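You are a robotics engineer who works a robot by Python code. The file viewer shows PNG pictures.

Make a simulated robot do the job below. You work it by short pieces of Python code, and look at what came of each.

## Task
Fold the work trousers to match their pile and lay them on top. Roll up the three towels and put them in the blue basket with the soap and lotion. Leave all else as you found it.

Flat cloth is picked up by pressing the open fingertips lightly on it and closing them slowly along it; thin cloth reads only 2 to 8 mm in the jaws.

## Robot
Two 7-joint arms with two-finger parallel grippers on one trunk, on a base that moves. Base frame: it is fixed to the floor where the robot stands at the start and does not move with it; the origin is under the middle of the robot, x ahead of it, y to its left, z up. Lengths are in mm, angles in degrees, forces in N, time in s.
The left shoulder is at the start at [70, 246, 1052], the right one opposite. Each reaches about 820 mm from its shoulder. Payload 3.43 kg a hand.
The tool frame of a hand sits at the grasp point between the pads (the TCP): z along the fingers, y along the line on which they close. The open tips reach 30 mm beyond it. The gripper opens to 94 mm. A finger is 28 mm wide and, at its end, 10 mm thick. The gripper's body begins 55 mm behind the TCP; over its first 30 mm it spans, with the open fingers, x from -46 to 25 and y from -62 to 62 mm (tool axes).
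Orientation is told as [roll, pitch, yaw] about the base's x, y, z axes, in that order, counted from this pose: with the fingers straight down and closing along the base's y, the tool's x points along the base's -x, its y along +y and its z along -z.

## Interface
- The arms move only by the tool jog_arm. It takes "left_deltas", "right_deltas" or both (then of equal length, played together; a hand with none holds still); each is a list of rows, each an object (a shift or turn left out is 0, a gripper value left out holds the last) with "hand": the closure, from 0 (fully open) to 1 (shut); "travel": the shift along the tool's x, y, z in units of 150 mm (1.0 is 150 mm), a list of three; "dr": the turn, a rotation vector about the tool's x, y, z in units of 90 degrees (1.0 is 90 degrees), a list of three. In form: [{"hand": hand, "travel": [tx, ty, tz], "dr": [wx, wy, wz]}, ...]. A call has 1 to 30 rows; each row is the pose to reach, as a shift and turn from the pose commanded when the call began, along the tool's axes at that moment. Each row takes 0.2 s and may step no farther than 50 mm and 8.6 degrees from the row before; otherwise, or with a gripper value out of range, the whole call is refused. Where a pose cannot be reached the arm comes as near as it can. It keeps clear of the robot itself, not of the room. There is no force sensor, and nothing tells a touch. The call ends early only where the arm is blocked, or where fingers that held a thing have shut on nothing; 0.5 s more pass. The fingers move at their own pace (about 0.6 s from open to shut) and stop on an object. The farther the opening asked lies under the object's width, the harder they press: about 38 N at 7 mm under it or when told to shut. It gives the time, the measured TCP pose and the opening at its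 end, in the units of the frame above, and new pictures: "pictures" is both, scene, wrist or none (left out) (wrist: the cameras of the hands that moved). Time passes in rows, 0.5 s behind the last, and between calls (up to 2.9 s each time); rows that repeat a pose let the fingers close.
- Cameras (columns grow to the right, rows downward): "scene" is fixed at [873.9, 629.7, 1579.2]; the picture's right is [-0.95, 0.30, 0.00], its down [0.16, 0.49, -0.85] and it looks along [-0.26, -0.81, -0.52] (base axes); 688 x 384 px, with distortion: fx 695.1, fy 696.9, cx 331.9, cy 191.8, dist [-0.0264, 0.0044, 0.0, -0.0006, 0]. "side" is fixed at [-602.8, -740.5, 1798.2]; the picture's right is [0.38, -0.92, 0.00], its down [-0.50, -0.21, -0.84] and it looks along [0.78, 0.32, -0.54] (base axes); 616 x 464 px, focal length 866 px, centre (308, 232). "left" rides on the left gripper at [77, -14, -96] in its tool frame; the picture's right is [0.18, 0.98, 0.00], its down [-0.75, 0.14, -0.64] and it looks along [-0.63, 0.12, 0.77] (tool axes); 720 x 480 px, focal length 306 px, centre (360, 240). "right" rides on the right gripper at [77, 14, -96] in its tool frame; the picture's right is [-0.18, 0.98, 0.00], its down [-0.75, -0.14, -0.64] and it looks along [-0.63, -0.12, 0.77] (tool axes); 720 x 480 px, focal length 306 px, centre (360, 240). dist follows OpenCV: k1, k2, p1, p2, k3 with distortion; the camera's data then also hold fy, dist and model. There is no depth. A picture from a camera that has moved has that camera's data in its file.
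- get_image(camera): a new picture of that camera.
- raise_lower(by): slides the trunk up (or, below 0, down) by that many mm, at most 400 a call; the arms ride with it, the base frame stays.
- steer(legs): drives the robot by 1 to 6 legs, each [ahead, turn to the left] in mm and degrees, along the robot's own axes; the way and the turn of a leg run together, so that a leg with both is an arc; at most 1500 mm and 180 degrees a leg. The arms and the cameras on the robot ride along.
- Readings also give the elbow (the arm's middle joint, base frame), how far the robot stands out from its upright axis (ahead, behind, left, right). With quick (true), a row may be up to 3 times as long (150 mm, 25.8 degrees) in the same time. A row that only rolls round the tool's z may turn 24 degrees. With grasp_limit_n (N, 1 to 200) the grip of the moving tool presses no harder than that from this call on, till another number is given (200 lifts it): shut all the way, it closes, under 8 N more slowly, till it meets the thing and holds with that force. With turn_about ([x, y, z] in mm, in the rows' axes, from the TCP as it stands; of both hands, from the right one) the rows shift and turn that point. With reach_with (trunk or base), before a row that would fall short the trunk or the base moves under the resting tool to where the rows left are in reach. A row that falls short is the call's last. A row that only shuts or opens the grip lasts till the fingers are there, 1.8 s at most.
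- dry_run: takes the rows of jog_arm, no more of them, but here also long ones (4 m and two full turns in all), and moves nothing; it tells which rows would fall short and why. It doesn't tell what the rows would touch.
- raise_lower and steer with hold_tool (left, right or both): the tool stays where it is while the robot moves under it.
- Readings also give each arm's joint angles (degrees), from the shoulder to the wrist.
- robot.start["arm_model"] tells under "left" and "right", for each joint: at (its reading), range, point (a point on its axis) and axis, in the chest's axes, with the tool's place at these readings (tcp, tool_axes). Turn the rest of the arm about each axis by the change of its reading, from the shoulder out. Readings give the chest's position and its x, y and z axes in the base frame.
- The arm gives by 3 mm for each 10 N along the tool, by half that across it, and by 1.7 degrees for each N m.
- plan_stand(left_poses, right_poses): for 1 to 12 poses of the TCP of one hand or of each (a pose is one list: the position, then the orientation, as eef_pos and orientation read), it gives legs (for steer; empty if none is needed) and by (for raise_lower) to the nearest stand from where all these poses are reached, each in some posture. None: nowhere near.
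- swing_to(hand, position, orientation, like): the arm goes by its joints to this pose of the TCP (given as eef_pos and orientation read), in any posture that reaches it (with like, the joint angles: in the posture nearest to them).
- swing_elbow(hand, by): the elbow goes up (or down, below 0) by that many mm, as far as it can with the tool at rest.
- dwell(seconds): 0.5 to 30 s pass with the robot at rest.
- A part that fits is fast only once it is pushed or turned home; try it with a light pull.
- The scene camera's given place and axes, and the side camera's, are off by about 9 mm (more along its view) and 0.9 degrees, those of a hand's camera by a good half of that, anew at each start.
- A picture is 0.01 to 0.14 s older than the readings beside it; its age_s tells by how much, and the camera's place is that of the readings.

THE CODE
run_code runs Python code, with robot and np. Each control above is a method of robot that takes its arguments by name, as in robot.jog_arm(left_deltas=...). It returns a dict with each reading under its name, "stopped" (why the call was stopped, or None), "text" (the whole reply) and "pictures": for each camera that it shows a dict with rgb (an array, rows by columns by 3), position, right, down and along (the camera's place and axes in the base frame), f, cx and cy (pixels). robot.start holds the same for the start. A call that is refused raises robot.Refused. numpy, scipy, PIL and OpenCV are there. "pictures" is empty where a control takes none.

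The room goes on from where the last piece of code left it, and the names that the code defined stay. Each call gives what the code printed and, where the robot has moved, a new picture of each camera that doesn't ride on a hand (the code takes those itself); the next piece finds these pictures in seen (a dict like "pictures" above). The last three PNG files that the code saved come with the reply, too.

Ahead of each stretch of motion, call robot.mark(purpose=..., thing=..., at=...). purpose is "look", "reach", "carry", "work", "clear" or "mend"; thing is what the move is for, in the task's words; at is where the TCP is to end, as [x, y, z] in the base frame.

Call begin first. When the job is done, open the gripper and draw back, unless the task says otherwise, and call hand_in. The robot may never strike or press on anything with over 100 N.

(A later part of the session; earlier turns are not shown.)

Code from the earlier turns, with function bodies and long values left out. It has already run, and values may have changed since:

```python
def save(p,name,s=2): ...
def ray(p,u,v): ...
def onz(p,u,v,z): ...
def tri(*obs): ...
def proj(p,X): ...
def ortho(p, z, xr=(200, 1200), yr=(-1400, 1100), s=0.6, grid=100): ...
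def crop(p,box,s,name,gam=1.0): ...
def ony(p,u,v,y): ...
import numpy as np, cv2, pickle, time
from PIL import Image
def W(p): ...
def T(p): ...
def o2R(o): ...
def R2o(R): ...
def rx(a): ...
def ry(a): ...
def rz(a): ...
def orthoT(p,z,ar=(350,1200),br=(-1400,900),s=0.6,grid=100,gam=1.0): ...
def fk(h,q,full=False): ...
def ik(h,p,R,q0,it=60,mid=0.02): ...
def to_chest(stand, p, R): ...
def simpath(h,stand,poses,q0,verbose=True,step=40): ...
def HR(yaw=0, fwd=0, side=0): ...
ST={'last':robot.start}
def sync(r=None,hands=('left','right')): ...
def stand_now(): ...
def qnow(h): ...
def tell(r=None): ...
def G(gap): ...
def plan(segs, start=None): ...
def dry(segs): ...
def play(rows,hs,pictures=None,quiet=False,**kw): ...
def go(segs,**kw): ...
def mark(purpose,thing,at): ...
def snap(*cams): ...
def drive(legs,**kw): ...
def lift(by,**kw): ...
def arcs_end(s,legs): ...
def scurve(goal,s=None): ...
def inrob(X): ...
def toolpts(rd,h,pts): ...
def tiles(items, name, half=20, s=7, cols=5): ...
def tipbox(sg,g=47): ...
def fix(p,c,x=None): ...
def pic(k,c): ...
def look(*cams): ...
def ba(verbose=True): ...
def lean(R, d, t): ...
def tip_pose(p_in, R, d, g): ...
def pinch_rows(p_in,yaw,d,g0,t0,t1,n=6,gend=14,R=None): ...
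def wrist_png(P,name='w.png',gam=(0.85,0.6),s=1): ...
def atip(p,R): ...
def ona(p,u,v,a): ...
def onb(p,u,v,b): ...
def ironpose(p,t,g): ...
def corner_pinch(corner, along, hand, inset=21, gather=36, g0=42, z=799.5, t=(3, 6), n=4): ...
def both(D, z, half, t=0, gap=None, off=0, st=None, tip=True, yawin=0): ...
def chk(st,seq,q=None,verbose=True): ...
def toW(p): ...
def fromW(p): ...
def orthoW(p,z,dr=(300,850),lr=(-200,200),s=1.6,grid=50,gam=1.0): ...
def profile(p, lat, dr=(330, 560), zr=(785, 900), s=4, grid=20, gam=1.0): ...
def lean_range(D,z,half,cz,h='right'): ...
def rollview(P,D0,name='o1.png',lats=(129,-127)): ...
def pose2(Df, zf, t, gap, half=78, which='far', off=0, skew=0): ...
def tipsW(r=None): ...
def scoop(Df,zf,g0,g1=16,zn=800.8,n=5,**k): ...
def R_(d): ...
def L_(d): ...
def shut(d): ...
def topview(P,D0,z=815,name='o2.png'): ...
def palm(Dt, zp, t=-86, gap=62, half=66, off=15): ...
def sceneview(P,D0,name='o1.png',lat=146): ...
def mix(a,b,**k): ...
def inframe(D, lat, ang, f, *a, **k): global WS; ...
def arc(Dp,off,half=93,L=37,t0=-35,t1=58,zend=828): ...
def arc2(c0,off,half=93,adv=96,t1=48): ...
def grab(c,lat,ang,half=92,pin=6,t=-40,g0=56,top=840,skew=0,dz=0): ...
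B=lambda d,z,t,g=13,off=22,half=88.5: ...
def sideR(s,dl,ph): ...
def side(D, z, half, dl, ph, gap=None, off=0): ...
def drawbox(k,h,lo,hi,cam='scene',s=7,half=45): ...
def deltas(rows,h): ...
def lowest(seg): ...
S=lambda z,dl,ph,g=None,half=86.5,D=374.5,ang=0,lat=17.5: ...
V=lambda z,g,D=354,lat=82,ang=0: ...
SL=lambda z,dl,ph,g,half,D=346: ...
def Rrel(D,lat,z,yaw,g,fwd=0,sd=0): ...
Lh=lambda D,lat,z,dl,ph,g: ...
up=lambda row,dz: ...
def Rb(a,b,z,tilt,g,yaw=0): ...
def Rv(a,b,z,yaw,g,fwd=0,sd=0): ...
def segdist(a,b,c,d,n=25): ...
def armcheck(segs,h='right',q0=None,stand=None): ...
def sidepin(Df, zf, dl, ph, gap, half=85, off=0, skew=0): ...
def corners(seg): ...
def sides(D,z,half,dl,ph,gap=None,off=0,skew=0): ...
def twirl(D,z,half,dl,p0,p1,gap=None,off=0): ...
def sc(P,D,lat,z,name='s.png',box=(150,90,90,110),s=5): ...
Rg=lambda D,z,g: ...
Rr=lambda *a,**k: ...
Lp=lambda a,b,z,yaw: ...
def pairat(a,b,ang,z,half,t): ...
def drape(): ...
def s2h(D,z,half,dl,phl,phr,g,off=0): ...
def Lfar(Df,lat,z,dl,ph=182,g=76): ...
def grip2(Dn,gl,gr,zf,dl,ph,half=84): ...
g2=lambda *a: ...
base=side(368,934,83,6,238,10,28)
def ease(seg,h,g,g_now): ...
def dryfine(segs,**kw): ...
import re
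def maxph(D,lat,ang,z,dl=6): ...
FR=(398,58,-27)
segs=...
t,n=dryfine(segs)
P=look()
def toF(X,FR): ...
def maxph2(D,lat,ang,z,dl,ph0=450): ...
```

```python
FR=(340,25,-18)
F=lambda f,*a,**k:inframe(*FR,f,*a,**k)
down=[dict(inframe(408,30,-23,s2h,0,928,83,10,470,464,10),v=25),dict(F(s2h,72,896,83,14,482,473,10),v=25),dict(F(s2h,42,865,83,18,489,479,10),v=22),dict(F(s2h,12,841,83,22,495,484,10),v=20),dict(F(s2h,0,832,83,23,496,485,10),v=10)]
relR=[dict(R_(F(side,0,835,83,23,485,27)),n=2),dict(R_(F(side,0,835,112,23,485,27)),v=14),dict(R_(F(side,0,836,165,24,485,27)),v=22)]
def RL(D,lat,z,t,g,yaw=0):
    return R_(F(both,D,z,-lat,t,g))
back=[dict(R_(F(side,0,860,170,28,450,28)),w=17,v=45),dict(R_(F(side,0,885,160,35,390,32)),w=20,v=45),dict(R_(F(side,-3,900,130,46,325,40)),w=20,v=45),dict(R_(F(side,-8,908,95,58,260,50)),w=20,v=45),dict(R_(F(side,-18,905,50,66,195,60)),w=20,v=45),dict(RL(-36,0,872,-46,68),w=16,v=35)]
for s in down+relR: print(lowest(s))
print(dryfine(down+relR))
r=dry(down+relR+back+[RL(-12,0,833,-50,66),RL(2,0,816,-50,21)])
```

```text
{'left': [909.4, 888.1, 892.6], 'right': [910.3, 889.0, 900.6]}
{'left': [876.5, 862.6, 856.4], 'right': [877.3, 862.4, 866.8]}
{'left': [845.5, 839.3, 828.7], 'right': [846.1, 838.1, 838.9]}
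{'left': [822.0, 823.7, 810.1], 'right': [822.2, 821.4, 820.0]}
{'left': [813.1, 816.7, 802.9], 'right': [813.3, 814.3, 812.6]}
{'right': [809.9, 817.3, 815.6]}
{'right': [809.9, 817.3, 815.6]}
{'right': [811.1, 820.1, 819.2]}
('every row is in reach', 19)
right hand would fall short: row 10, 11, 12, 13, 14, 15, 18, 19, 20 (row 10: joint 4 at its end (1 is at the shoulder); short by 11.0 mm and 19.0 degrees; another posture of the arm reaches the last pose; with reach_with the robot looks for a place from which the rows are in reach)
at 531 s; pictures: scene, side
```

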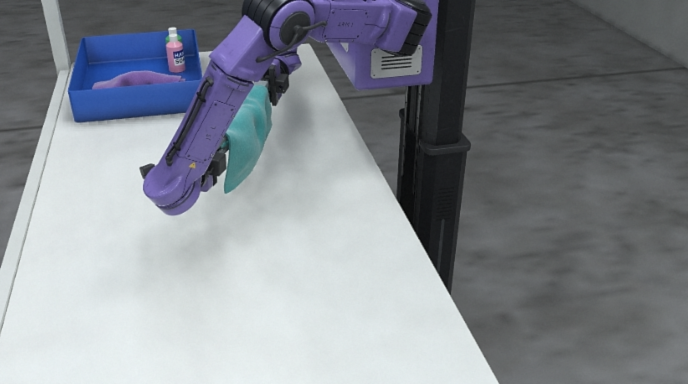

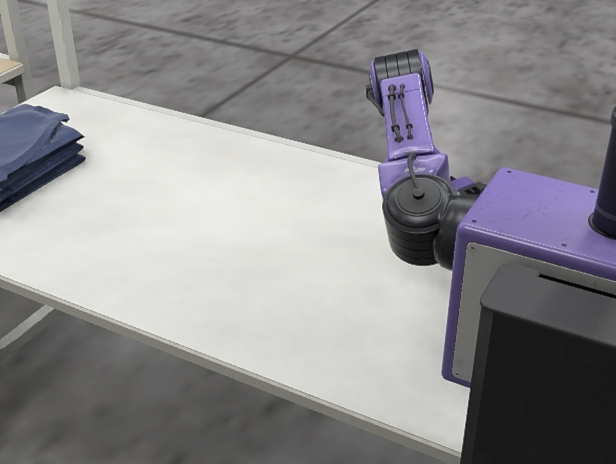

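```python
def seq(FR,phL,phR,t=-50):
    F=lambda f,*a,**k:inframe(*FR,f,*a,**k)
    down=[dict(F(s2h,70,935,83,10,phL-26,phR-20,10),v=32),dict(F(s2h,72,896,83,15,phL-14,phR-12,10),v=22),dict(F(s2h,42,865,83,20,phL-7,phR-6,10),v=22),dict(F(s2h,12,841,83,24,phL-1,phR-1,10),v=20),dict(F(s2h,0,832,83,25,phL,phR,10),v=10)]
    relR=[dict(R_(F(side,0,835,83,25,phR,27)),n=2),dict(R_(F(side,0,835,112,25,phR,27)),v=14),dict(R_(F(side,0,836,165,25,phR,27)),v=22)]
    RL=lambda D,z,t,g:R_(F(both,D,z,0,t,g))
    back=[dict(R_(F(side,0,860,170,28,450,28)),w=17,v=45),dict(R_(F(side,0,885,160,35,390,32)),w=20,v=45),dict(R_(F(side,-3,900,130,46,325,40)),w=20,v=45),dict(R_(F(side,-8,908,95,58,260,50)),w=20,v=45),dict(R_(F(side,-18,905,50,68,195,60)),w=20,v=45),dict(RL(-36,872,t+4,68),w=16,v=35)]
    return down,relR,back,[RL(-12,833,t,66),RL(2,816,t,21)]
for FR_,a_,b_ in[((410,40,-15),490,482),((430,40,-12),488,480),((430,20,-8),492,482),((450,40,-15),484,478),((400,20,-6),496,484)]:
    d1,d2,d3,d4=seq(FR_,a_,b_);print(FR_,a_,b_);r=dry(d1+d2+d3+d4)
```

```text
(410, 40, -15) 490 482
left hand would fall short: row 2, 3 (row 2: joint 7 at its end (1 is at the shoulder); short by 27.0 mm and 10.0 degrees; another posture of the arm reaches the last pose; with reach_with the robot looks for a place from which the rows are in reach)
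(430, 40, -12) 488 480
left hand would fall short: row 2, 3 (row 2: joint 7 at its end (1 is at the shoulder); short by 25.0 mm and 9.0 degrees; another posture of the arm reaches the last pose; with reach_with the robot looks for a place from which the rows are in reach)
(430, 20, -8) 492 482
left hand would fall short: row 2, 3 (row 2: joint 7 at its end (1 is at the shoulder); short by 18.0 mm and 6.0 degrees; another posture of the arm reaches the last pose; with reach_with the robot looks for a place from which the rows are in reach)
(450, 40, -15) 484 478
left hand would fall short: row 1, 2, 3, 4 (row 1: joint 7 at its end (1 is at the shoulder); short by 9.0 mm and 2.0 degrees; another posture of the arm reaches the last pose; with reach_with the robot looks for a place from which the rows are in reach)
(400, 20, -6) 496 484
every row is in reach
at 531 s; pictures: scene, side
```

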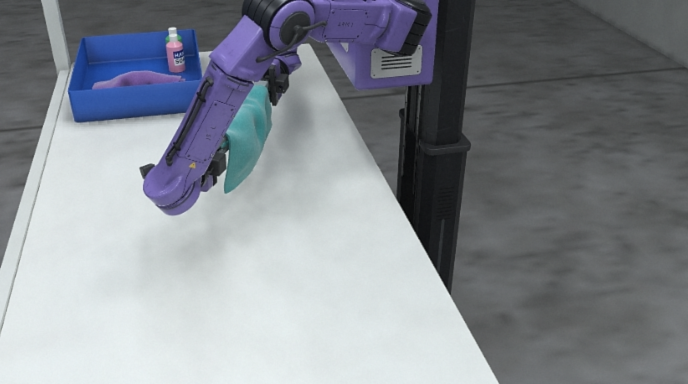

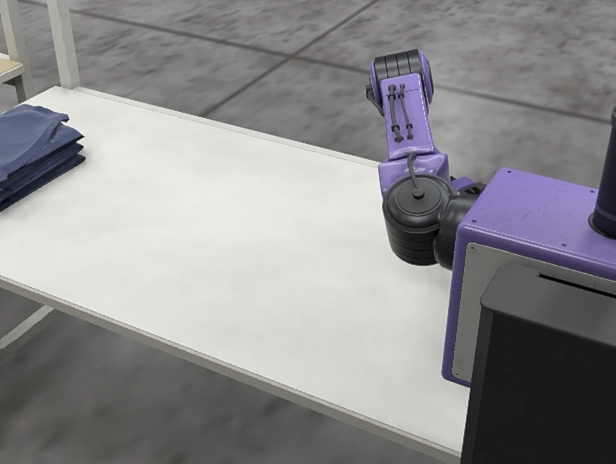

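```python
FR=(398,20,-6);F=lambda f,*a,**k:inframe(*FR,f,*a,**k)
down,relR,back,gr=seq(FR,495,484)
down=[dict(inframe(440,30,-14,s2h,0,935,83,10,462,462,10),v=32),dict(F(s2h,70,896,83,15,474,471,10),v=25),dict(F(s2h,42,865,83,20,484,478,10),v=22),dict(F(s2h,12,841,83,24,492,483,10),v=20),dict(F(s2h,0,832,83,25,495,484,10),v=10)]
for s in down: print(lowest(s))
armcheck(down+relR)
t,n=dryfine(down+relR);print(t);assert 'every row' in t
mark('work','teal towel',down[-1]['right'][0])
r=go(down)
P=look()
wrist_png(P,'w.png')
sc(P,398,20,830)
```

```text
{'left': [917.7, 896.5, 910.3], 'right': [917.7, 896.5, 910.3]}
{'left': [877.3, 864.1, 868.1], 'right': [877.6, 864.3, 871.8]}
{'left': [846.0, 842.0, 838.8], 'right': [846.4, 841.6, 845.2]}
{'left': [822.3, 826.3, 817.8], 'right': [822.5, 824.8, 826.1]}
{'left': [813.4, 819.9, 809.1], 'right': [813.6, 817.7, 818.8]}
True [ 54.  57.  89. 123.  13.  -7. 146.] el [  562. -1181.  1074.] wr [ 686. -886.  973.] rim 156
True [ 80.  49.  62. 108.  29. -26. 159.] el [  620. -1155.  1133.] wr [ 755. -906.  953.] rim 108
True [ 83.  46.  54. 112.  40. -20. 151.] el [  628. -1148.  1141.] wr [ 728. -898.  940.] rim 114
True [ 80.  46.  54. 115.  45. -13. 144.] el [  625. -1148.  1130.] wr [ 698. -889.  931.] rim 127
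True [ 78.  47.  55. 116.  48. -10. 139.] el [  623. -1149.  1123.] wr [ 687. -886.  925.] rim 133
True [ 80.  46.  54. 117.  52. -11. 136.] el [  624. -1149.  1127.] wr [ 687. -886.  928.] rim 134
True [ 86.  49.  46. 118.  53. -16. 138.] el [  619. -1159.  1149.] wr [ 684. -915.  928.] rim 122
True [ 98.  52.  31. 120.  54. -26. 142.] el [  607. -1174.  1184.] wr [ 678. -967.  929.] rim 103
every row is in reach
t 533.8 stopped None stand [ 3.4370e+02 -7.0990e+02  1.0000e-01  1.1834e+03]
  left [ 727.7 -495.7  844.5] err [ 0.2 -0.3 -0.2] 0.2 z [-0.09 -0.9  -0.43] y [ 0.67 -0.37  0.64] gap 13.0 q [110, 17, -11, 101, 88, -86, 166] el [ 682. -374. 1251.]
  right [ 704.6 -715.1  844.7] err [ 0.1 -0.5  0. ] 0.3 z [ 0.09  0.9  -0.42] y [-0.59 -0.29 -0.75] gap 13.0 q [75, 48, 58, 116, 34, -9, 150] el [  615. -1154.  1114.]
at 534 s; pictures: scene, side, w.png, s.png
```

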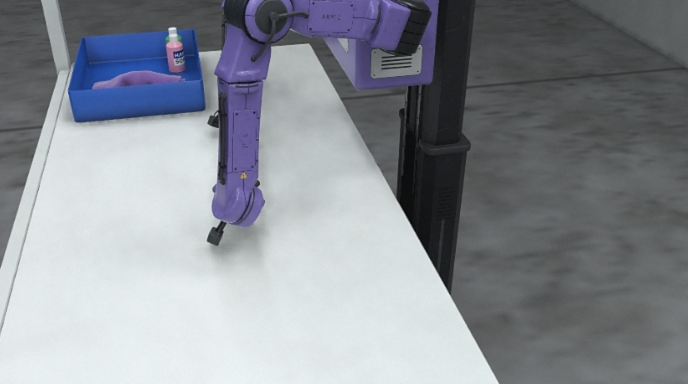

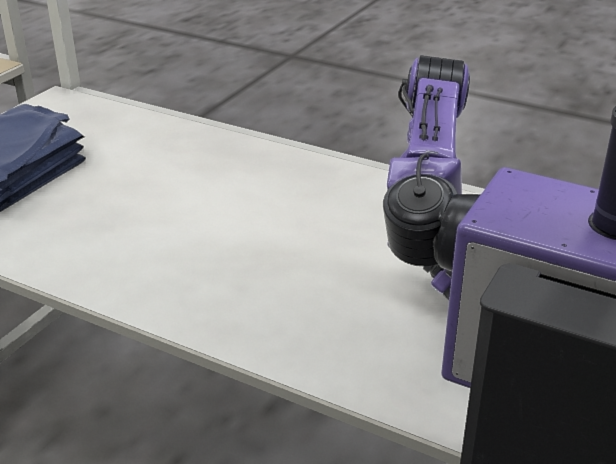

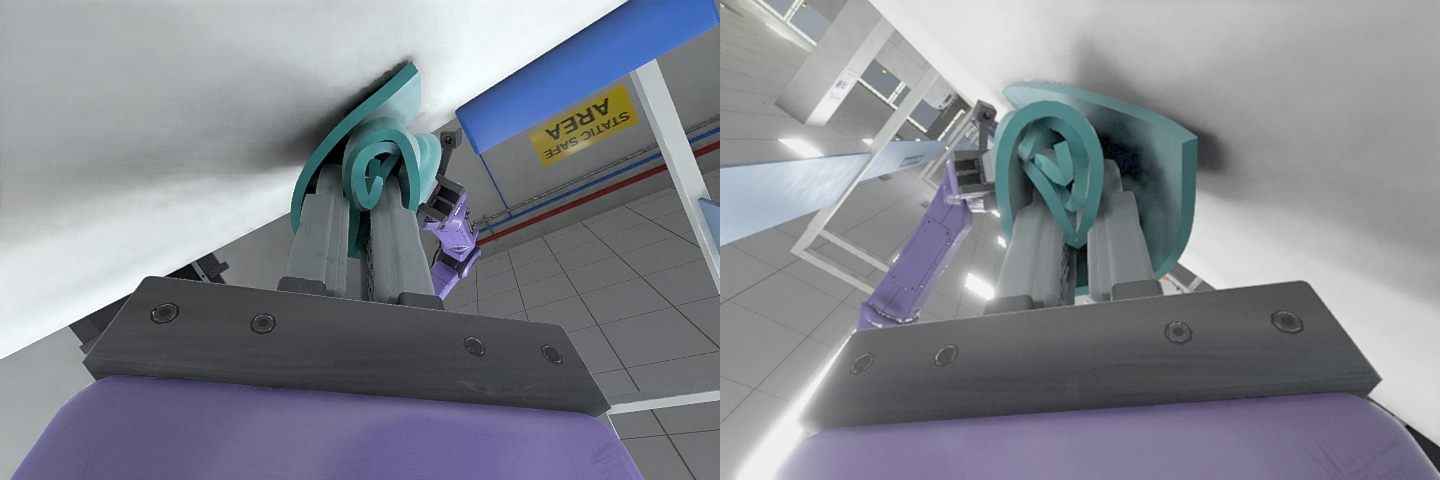

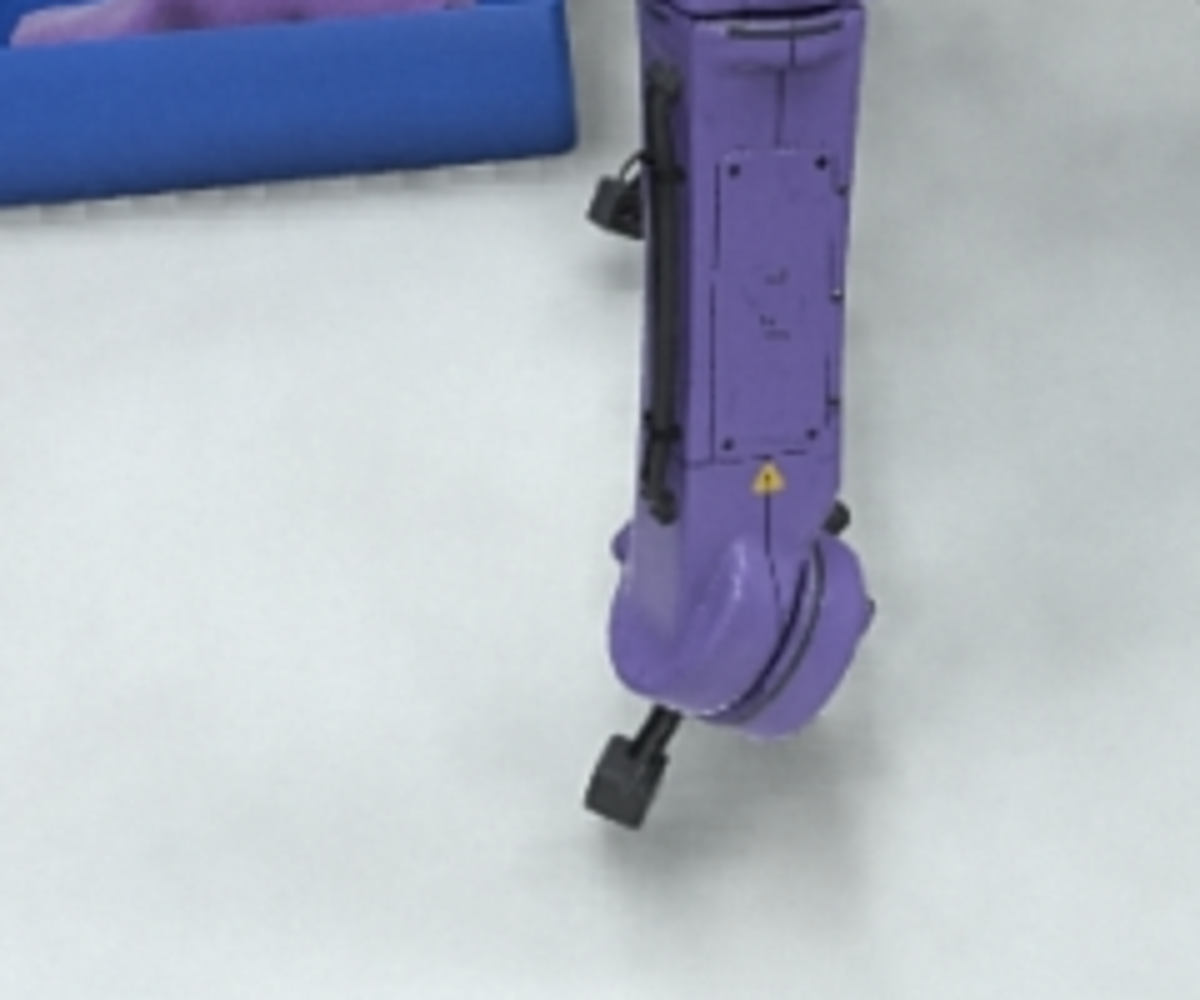

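```python
relR[-1]=dict(R_(F(side,0,836,172,25,484,27)),v=22)
mark('clear','teal towel',relR[-1]['right'][0])
r=go(relR)
P=look()
wrist_png(P,'w.png')
a=F(profile,P['left'],122,dr=(-80,100),zr=(780,880),s=4);b=F(profile,P['right'],-128,dr=(-80,100),zr=(780,880),s=4,gam=.7)
Image.fromarray(np.hstack([a,b])).save('o1.png')
```

```text
t 536.0 stopped None stand [ 3.4380e+02 -7.1000e+02  1.0000e-01  1.1836e+03]
  left [ 727.8 -495.5  844.5] err [ 0.3 -0.1 -0.2] 0.3 z [-0.09 -0.9  -0.43] y [ 0.67 -0.37  0.64] gap 13.0 q [110, 17, -11, 101, 88, -86, 166] el [ 682. -374. 1251.]
  right [ 695.1 -803.   848.8] err [-0.   0.1  0.1] 0.3 z [ 0.09  0.9  -0.42] y [-0.59 -0.29 -0.75] gap 27.0 q [92, 58, 38, 120, 36, -24, 154] el [  584. -1193.  1166.]
at 536 s; pictures: scene, side, w.png, o1.png
```

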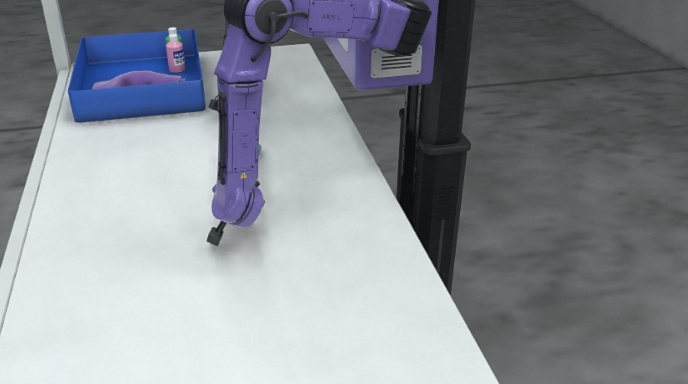

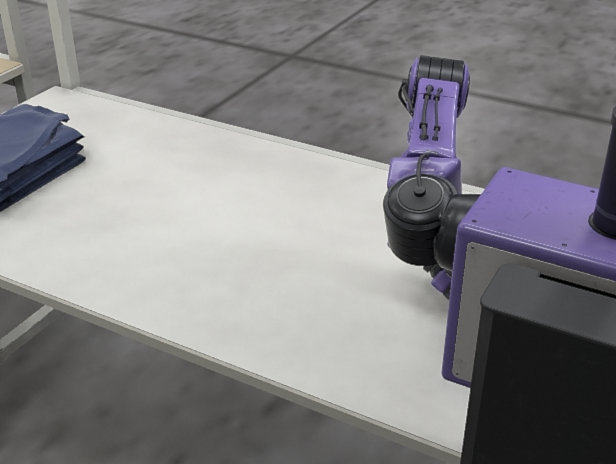

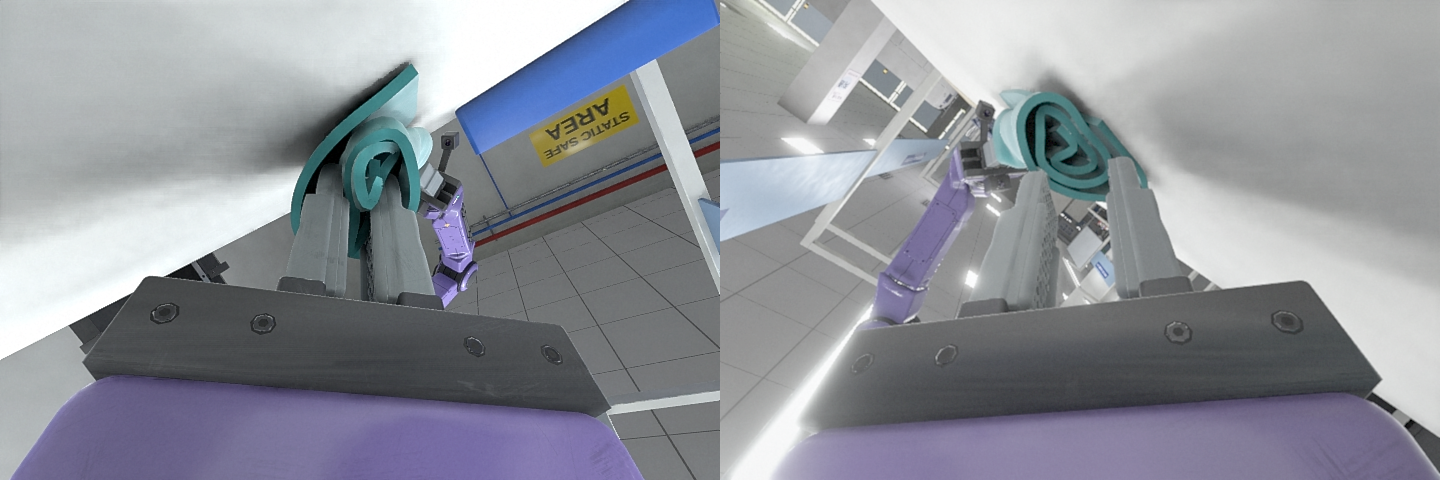

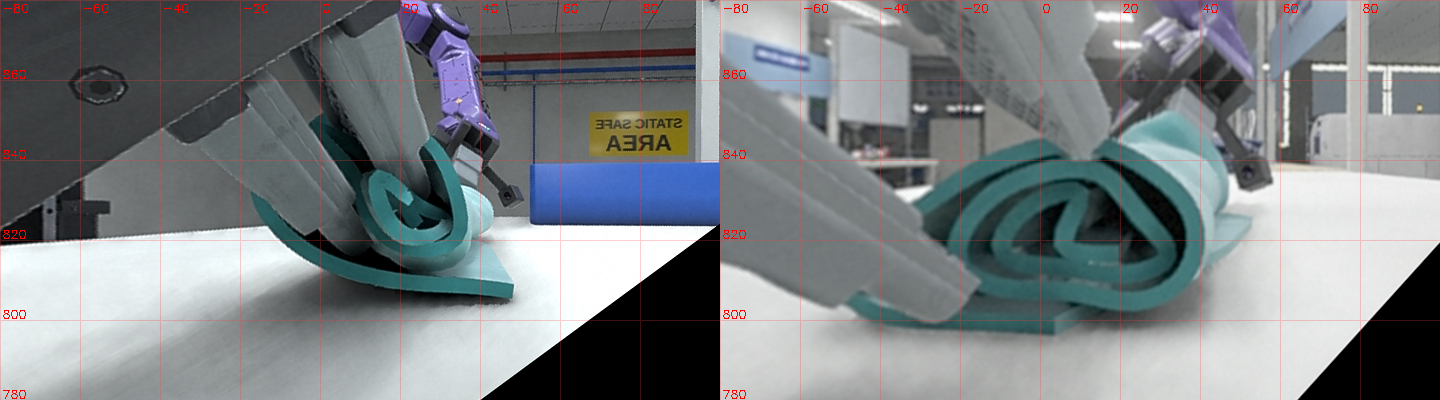

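```python
back[0]=dict(R_(F(side,0,862,174,29,450,28)),w=17,v=45)
back[-1]=dict(R_(F(both,-34,876,6,-46,70)),w=16,v=35)
rows,hs=plan(back);print(len(rows))
t=robot.dry_run(right_deltas=deltas(rows,'right'))['text'];print(t);assert 'every row' in t
mark('reach','teal towel',back[-1]['right'][0])
r=go(back,quick=True)
P=look()
wrist_png(P,'w.png')
Image.fromarray(F(orthoW,P['right'],820,dr=(-90,90),lr=(-150,150),s=4,grid=20,gam=.7)).save('o2.png')
```

```text
23
every row is in reach
t 544.5 stopped None stand [ 3.4370e+02 -7.0940e+02  1.0000e-01  1.1828e+03]
  left [ 727.8 -495.   844.5] err [ 0.3  0.4 -0.2] 0.2 z [-0.09 -0.9  -0.43] y [ 0.67 -0.37  0.64] gap 13.0 q [110, 17, -11, 101, 88, -86, 166] el [ 682. -374. 1252.]
  right [ 660.5 -605.   897.4] err [0.4 0.2 0.6] 0.2 z [ 0.72 -0.08 -0.69] y [-0.69  0.07 -0.72] gap 71.0 q [22, -4, 97, 109, -147, -147, 47] el [ 526. -908.  919.]
at 544 s; pictures: scene, side, w.png, o2.png
```

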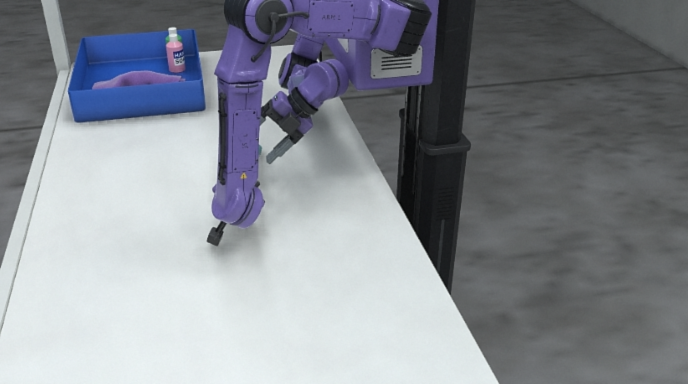

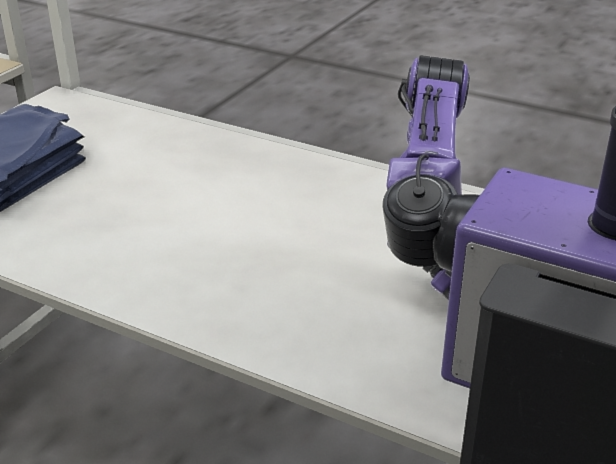

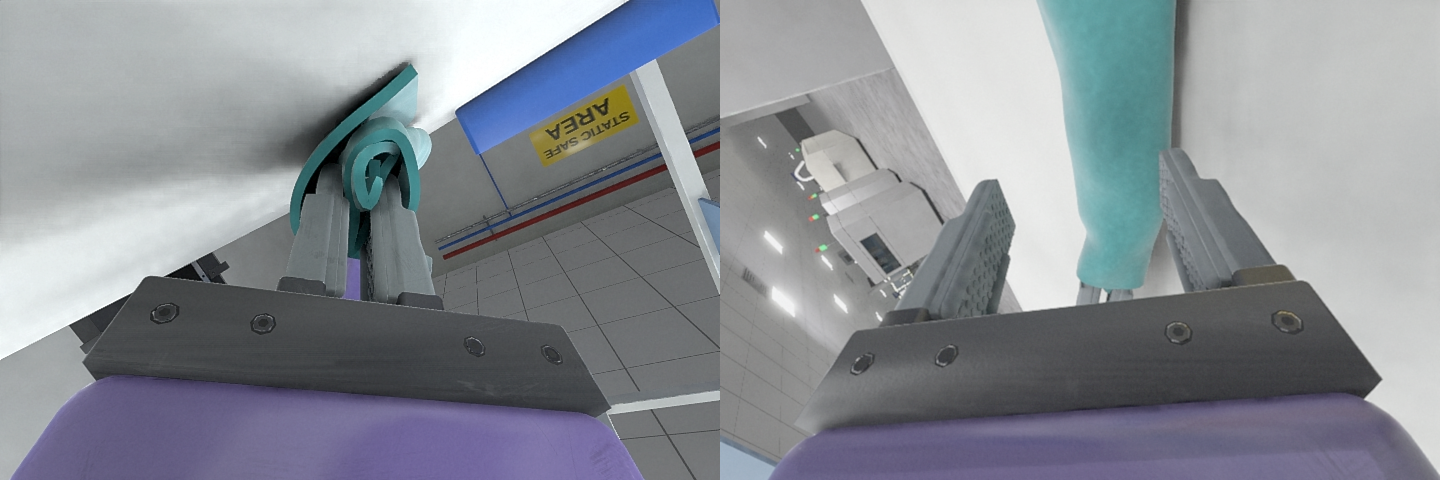

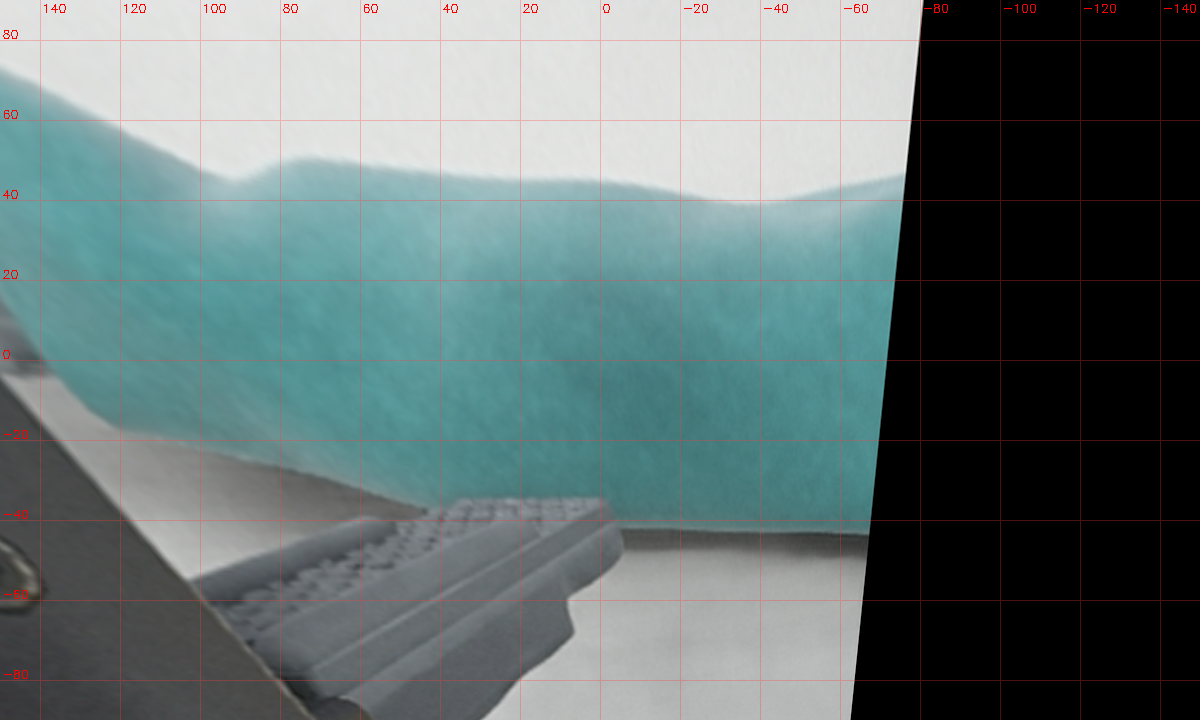

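```python
r=robot.swing_elbow(hand='right',by=230);ST['last']=r;tell(r)
t=-48;s_=np.sin(np.radians(-t));zn=808.2
Gp=lambda g,dz=0,Df=10:R_(F(pose2,Df,zn+g*s_+dz,t,g,half=6))
gs=[dict(Gp(76,14,6),v=20),dict(Gp(76),v=8),Gp(62),Gp(50),Gp(39),Gp(29,1),Gp(19,2)]
for s in gs: print(lowest(s))
print(dryfine(gs))
```

```text
t 544.9 stopped None stand [ 3.4380e+02 -7.0960e+02  1.0000e-01  1.1828e+03]
  left [ 727.9 -495.2  844.5] err [ 0.3  0.2 -0.2] 0.3 z [-0.09 -0.9  -0.43] y [ 0.67 -0.37  0.64] gap 13.0 q [110, 17, -11, 101, 88, -86, 166] el [ 682. -374. 1252.]
  right [ 660.6 -605.2  897.4] err [ 0.5 -0.   0.6] 0.1 z [ 0.72 -0.08 -0.69] y [-0.69  0.07 -0.72] gap 71.0 q [22, -4, 97, 109, -147, -147, 47] el [ 526. -908.  919.]
{'right': [814.8, 870.2, 913.9]}
{'right': [800.8, 856.2, 899.9]}
{'right': [800.8, 851.0, 894.7]}
{'right': [800.8, 846.5, 890.3]}
{'right': [800.8, 842.4, 886.2]}
{'right': [801.8, 839.7, 883.5]}
{'right': [802.8, 837.0, 880.7]}
('every row is in reach', 9)
at 545 s; pictures: scene, side
```

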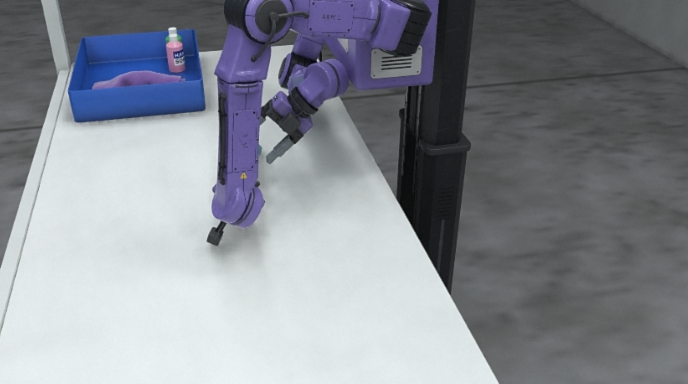

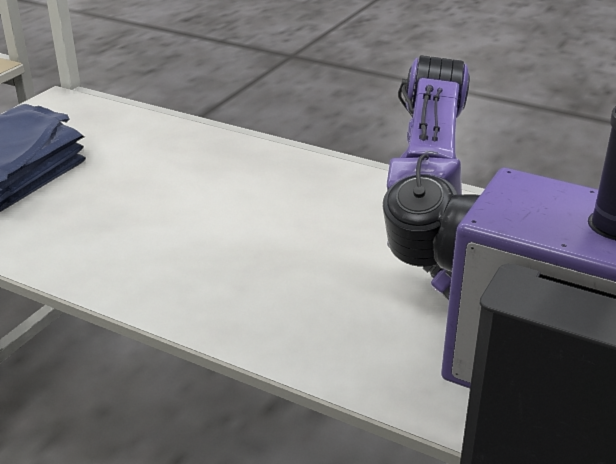

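```python
print(r['text'][-300:])
simpath('right',stand_now(),[s['right'][:2] for s in (gs[1],gs[-1])],qnow('right'))
mark('reach','teal towel',gs[-1]['right'][0])
r=go(gs)
P=look()
wrist_png(P,'w.png')
```

```text
approached as far as the arm can: row 1
trunk travel left (down, up): [-763.0, 77.0]
robot x, y, heading: [267.8, -742.4, -5.9]
stands out: [460.0, 270.0, 440.0, 310.0]
chest position: [267.7, -741.6, 1182.8]
chest axes: [[0.9947, -0.1032, -0.0001], [0.1032, 0.9947, -0.0002], [0.0001, 0.0002, 1.0]]
right [ 678. -607.  857.] worst 0.0 end 0.0 0.0 [  33.   -0.   89.  104. -142. -139.   54.] elbow [ 571. -923.  940.]
right [ 697. -609.  837.] worst 0.1 end 0.0 0.0 [  40.    0.   85.  101. -139. -133.   56.] elbow [ 597. -928.  958.]
t 547.1 stopped None stand [ 3.4320e+02 -7.0980e+02  1.0000e-01  1.1834e+03]
  left [ 727.5 -495.6  844.7] err [-0.  -0.2  0. ] 0.3 z [-0.09 -0.9  -0.43] y [ 0.67 -0.37  0.64] gap 13.0 q [110, 17, -11, 101, 88, -86, 166] el [ 682. -374. 1252.]
  right [ 695.8 -608.8  839.3] err [-1.   0.2  2. ] 0.2 z [ 0.74 -0.08 -0.67] y [-0.66  0.07 -0.75] gap 19.0 q [36, 0, 88, 101, -143, -133, 53] el [ 585. -928.  950.]
at 547 s; pictures: scene, side, w.png
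```

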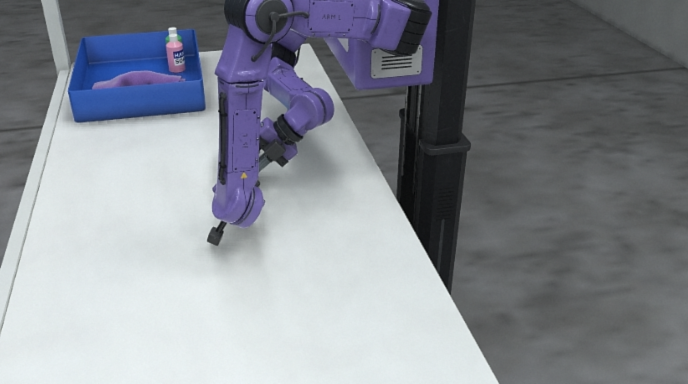

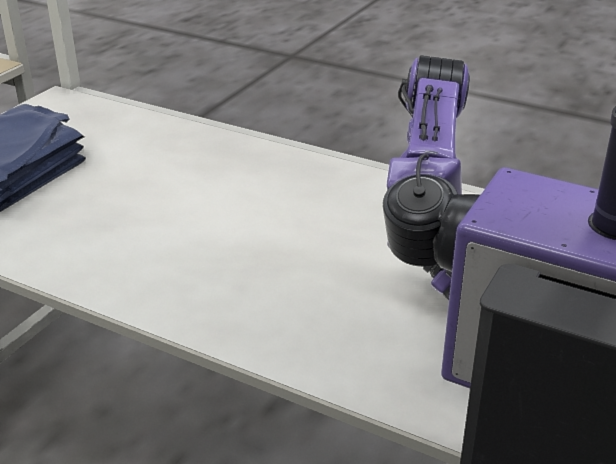

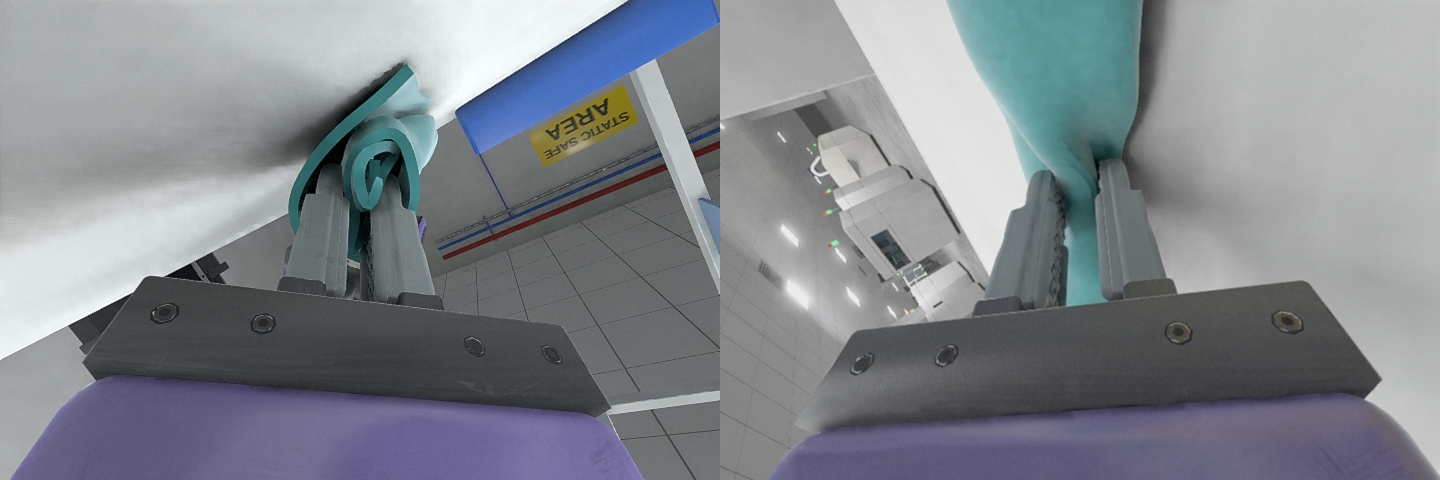

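```python
Image.fromarray((255*(P['right']['rgb']/255.)**0.9).astype(np.uint8)).crop((240,60,460,310)).resize((880,1000),Image.BICUBIC).save('o2.png')
Image.fromarray(F(profile,P['right'],-22,dr=(-70,90),zr=(790,880),s=6,gam=.8)).save('o1.png')
```

```text
at 547 s; pictures: o2.png, o1.png
```

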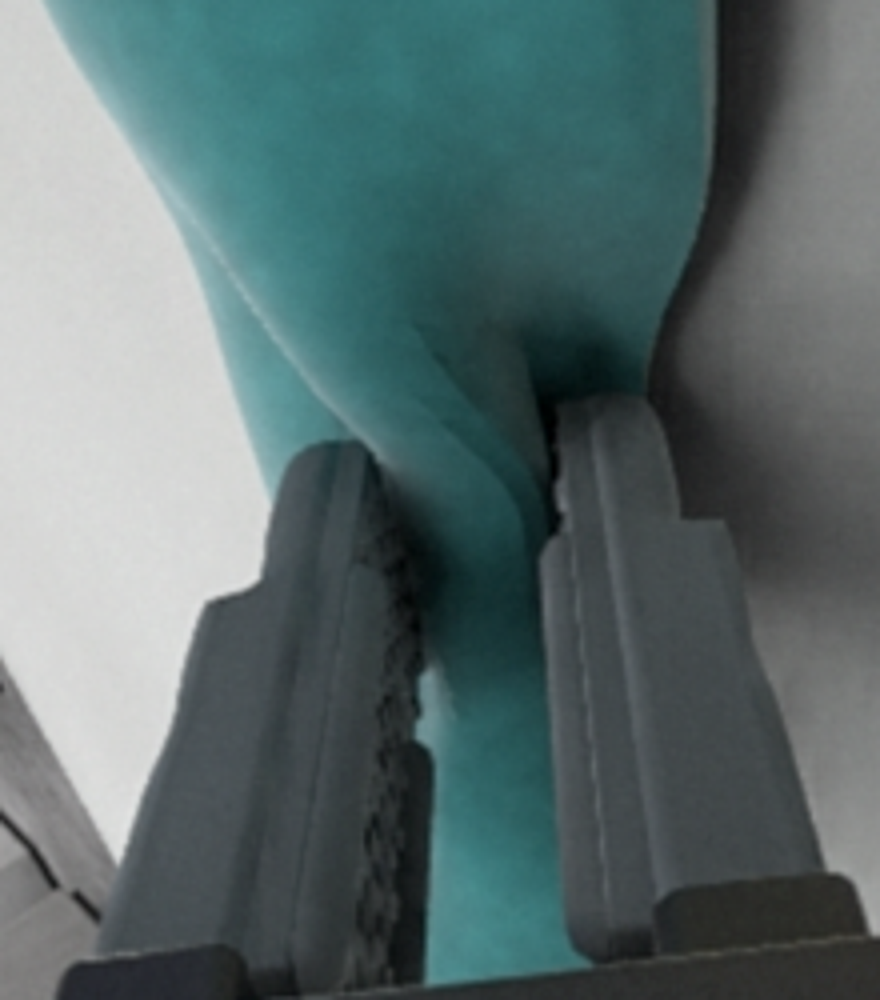

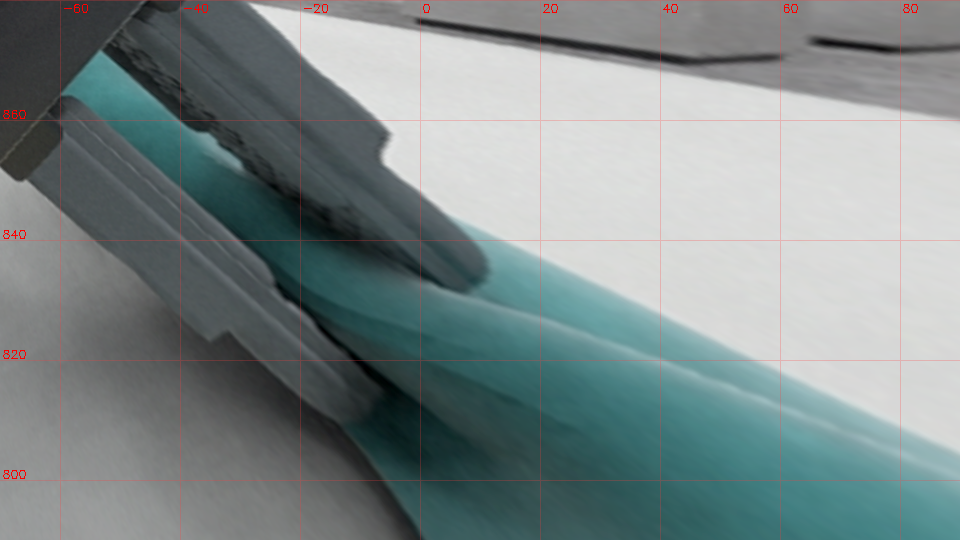

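```python
p_,R__,_=gs[-1]['right']
r=go([dict(right=(p_+[0,0,1.5],R__,9))])
P=look()
wrist_png(P,'w.png')
```

```text
t 547.4 stopped None stand [ 3.4310e+02 -7.0980e+02  1.0000e-01  1.1834e+03]
  left [ 727.4 -495.7  844.6] err [-0.1 -0.3 -0.1] 0.3 z [-0.09 -0.9  -0.43] y [ 0.67 -0.37  0.64] gap 13.0 q [110, 17, -11, 101, 88, -86, 166] el [ 682. -374. 1251.]
  right [ 696.1 -608.9  839.3] err [-0.8  0.1  0.5] 0.3 z [ 0.74 -0.08 -0.67] y [-0.66  0.07 -0.75] gap 14.6 q [36, 0, 88, 101, -143, -133, 53] el [ 585. -929.  950.]
at 547 s; pictures: scene, side, w.png
```

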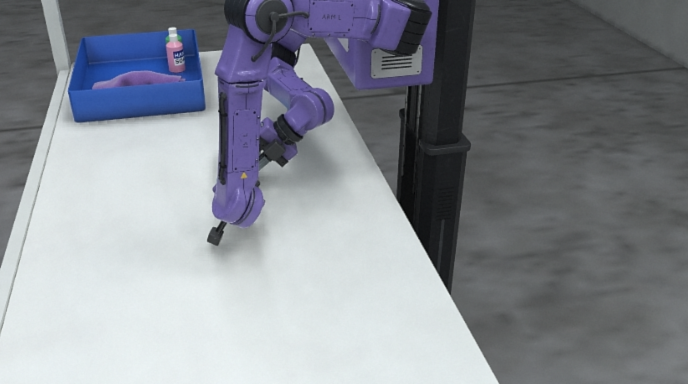

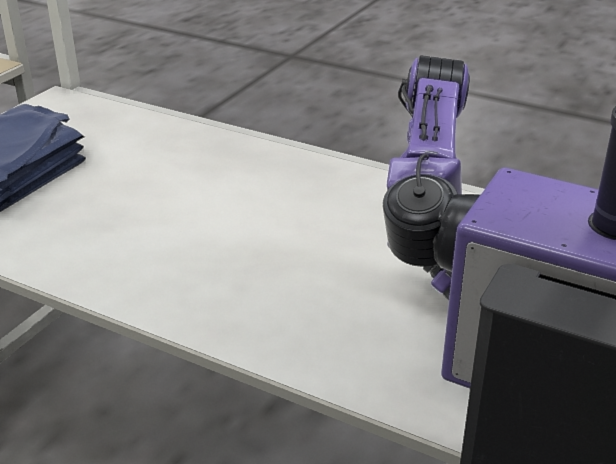

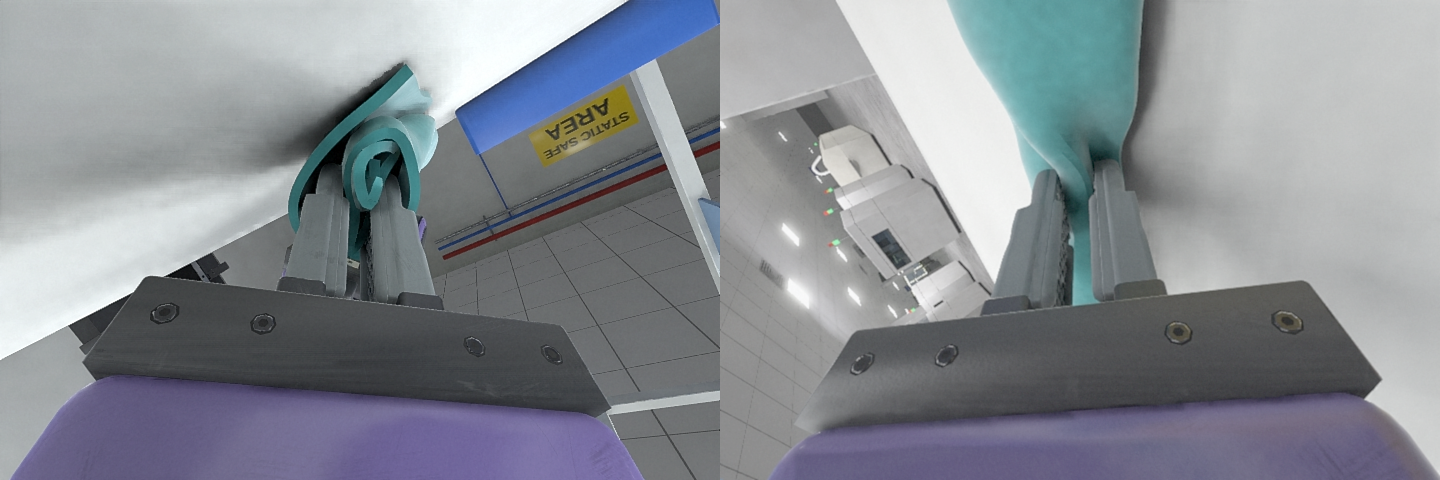

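```python
relL=[dict(L_(F(side,0,835,83,25,493,27)),n=2),dict(L_(F(side,0,835,112,25,491,27)),v=14),dict(L_(F(side,0,838,178,26,484,27)),v=22)]
print(dryfine(relL))
mark('clear','teal towel',relL[-1]['left'][0])
r=go(relL)
P=look()
wrist_png(P,'w.png')
Image.fromarray(F(profile,P['left'],122,dr=(-80,100),zr=(780,880),s=5)).save('o1.png')
```

```text
('every row is in reach', 8)
t 549.8 stopped None stand [ 3.4340e+02 -7.0970e+02  1.0000e-01  1.1836e+03]
  left [ 737.3 -400.7  851. ] err [-0.1  0.4 -0.2] 0.2 z [-0.09 -0.89 -0.44] y [ 0.52 -0.42  0.74] gap 26.9 q [109, 25, -17, 90, 83, -97, 163] el [ 667. -333. 1242.]
  right [ 696.1 -608.5  840.2] err [-0.7  0.5  1.4] 0.3 z [ 0.74 -0.07 -0.67] y [-0.66  0.07 -0.75] gap 13.6 q [36, 0, 88, 101, -143, -133, 53] el [ 585. -929.  950.]
at 550 s; pictures: scene, side, w.png, o1.png
```

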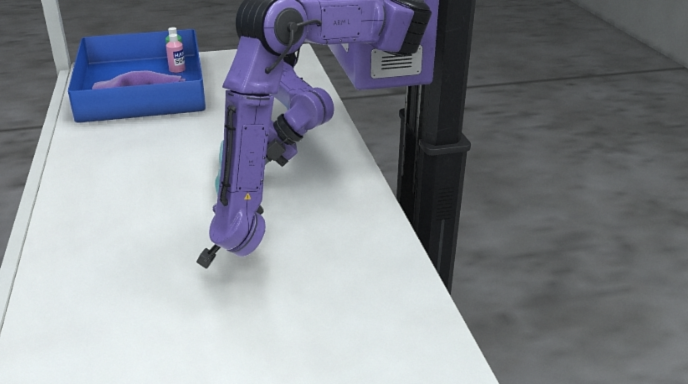

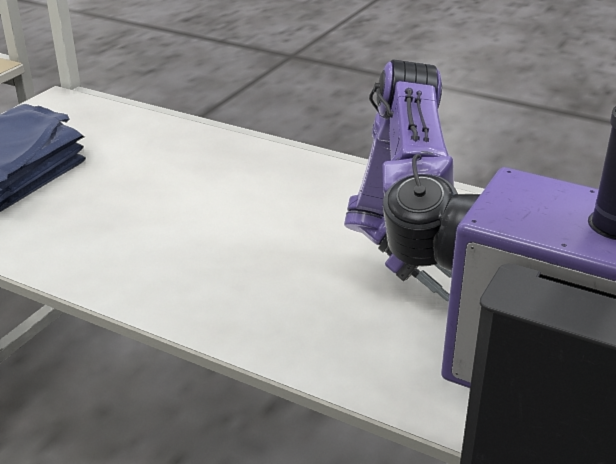

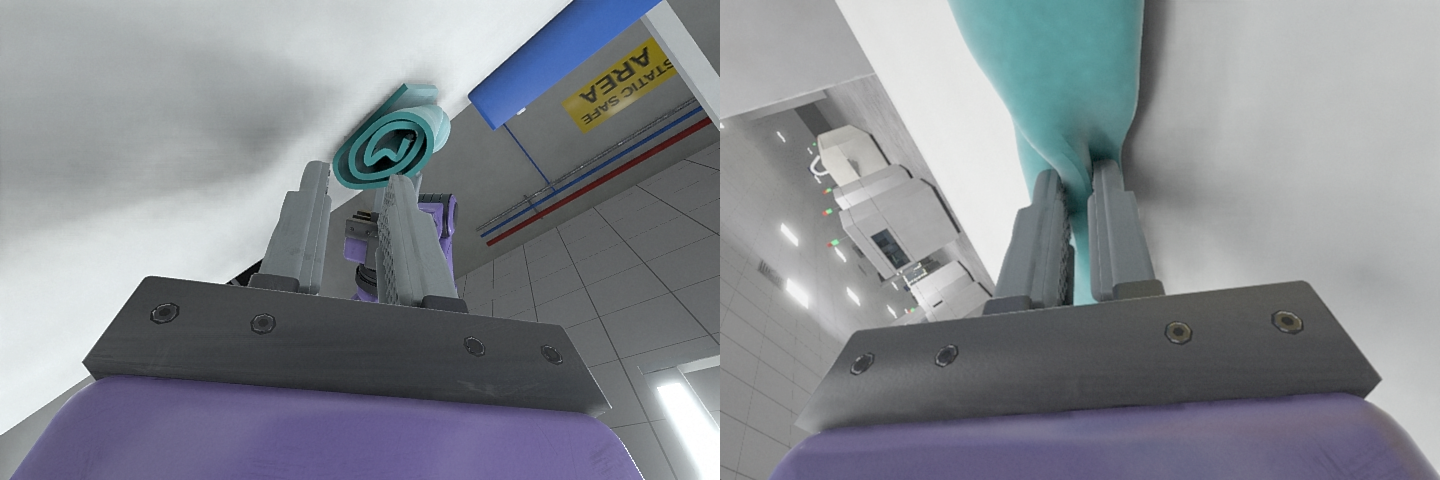

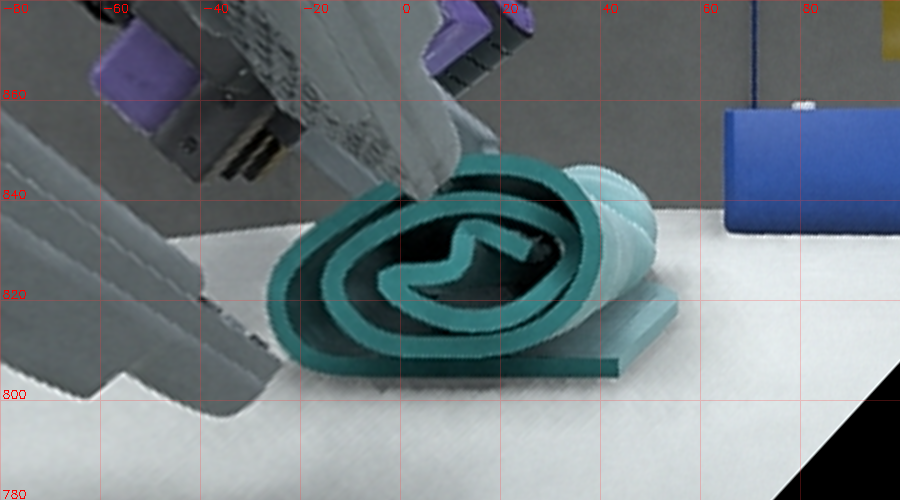

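```python
Rt=lambda D,z,t:F(both,D,z,6,t,9)['right']
segs=[dict(right=Rt(3,850,-42),left=F(side,-3,862,195,30,474,40)['left'],v=18),dict(right=Rt(8,905,-18),left=F(side,-10,915,225,40,455,70)['left'],v=25),dict(right=Rv(765,-680,975,70,9),left=F(side,-25,975,260,52,435,94)['left'],v=36)]
print(dryfine(segs))
simpath('right',stand_now(),[s['right'][:2] for s in segs]+[Rv(835,-900,1005,40,9)[:2],Rv(900,-1080,1000,15,9)[:2],Rv(936,-1220,975,0,9)[:2],Rv(936,-1215,835,0,9)[:2]],qnow('right'))
mark('carry','teal towel',Rv(936,-1215,835,0,9)[0])
r=go(segs)
P=look()
wrist_png(P,'w.png')
sc(P,440,-50,940,box=(80,70,80,70),s=7)
```

```text
('every row is in reach', 9)
right [ 698. -609.  872.] worst 0.0 end 0.0 0.0 [  37.   -0.   94.  105. -132. -139.   53.] elbow [ 589. -926.  953.]
right [ 714. -611.  934.] worst 0.2 end 0.2 0.0 [  53.   -0.  105.  104.  -85. -146.   61.] elbow [ 648. -925. 1014.]
right [ 765. -680. 1005.] worst 0.1 end 0.0 0.0 [  76.   15.  105.  100.  -54. -130.   60.] elbow [  695. -1000.  1123.]
right [ 835. -900. 1035.] worst 0.1 end 0.0 0.0 [  93.   50.   93.  105.  -48. -116.   54.] elbow [  622. -1158.  1198.]
right [  900. -1080.  1030.] worst 0.0 end 0.0 0.0 [  99.   60.   83.   84.  -49. -112.   46.] elbow [  583. -1191.  1208.]
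right [  936. -1220.  1005.] worst 0.0 end 0.0 0.0 [  97.   55.   79.   53.  -49. -107.   32.] elbow [  603. -1176.  1202.]
right [  936. -1215.   865.] worst 0.0 end 0.0 0.0 [ 83.  50.  74.  46. -54. -86.  20.] elbow [  619. -1159.  1152.]
t 554.0 stopped None stand [ 3.4370e+02 -7.0930e+02  1.0000e-01  1.1832e+03]
  left [ 720.1 -324.9  998.2] err [-0.1  0.5 -0.4] 0.2 z [-0.07 -0.61 -0.79] y [-0.34 -0.73  0.6 ] gap 94.1 q [142, 8, -40, 110, 71, -90, 116] el [ 608. -404. 1391.]
  right [ 764.7 -679.7 1005.6] err [-0.3  0.3  0.6] 0.2 z [-0.  0. -1.] y [-0.94  0.34  0.  ] gap 11.8 q [105, 15, 77, 100, -48, -94, 41] el [  693. -1004.  1253.]
at 554 s; pictures: scene, side, w.png, s.png
```

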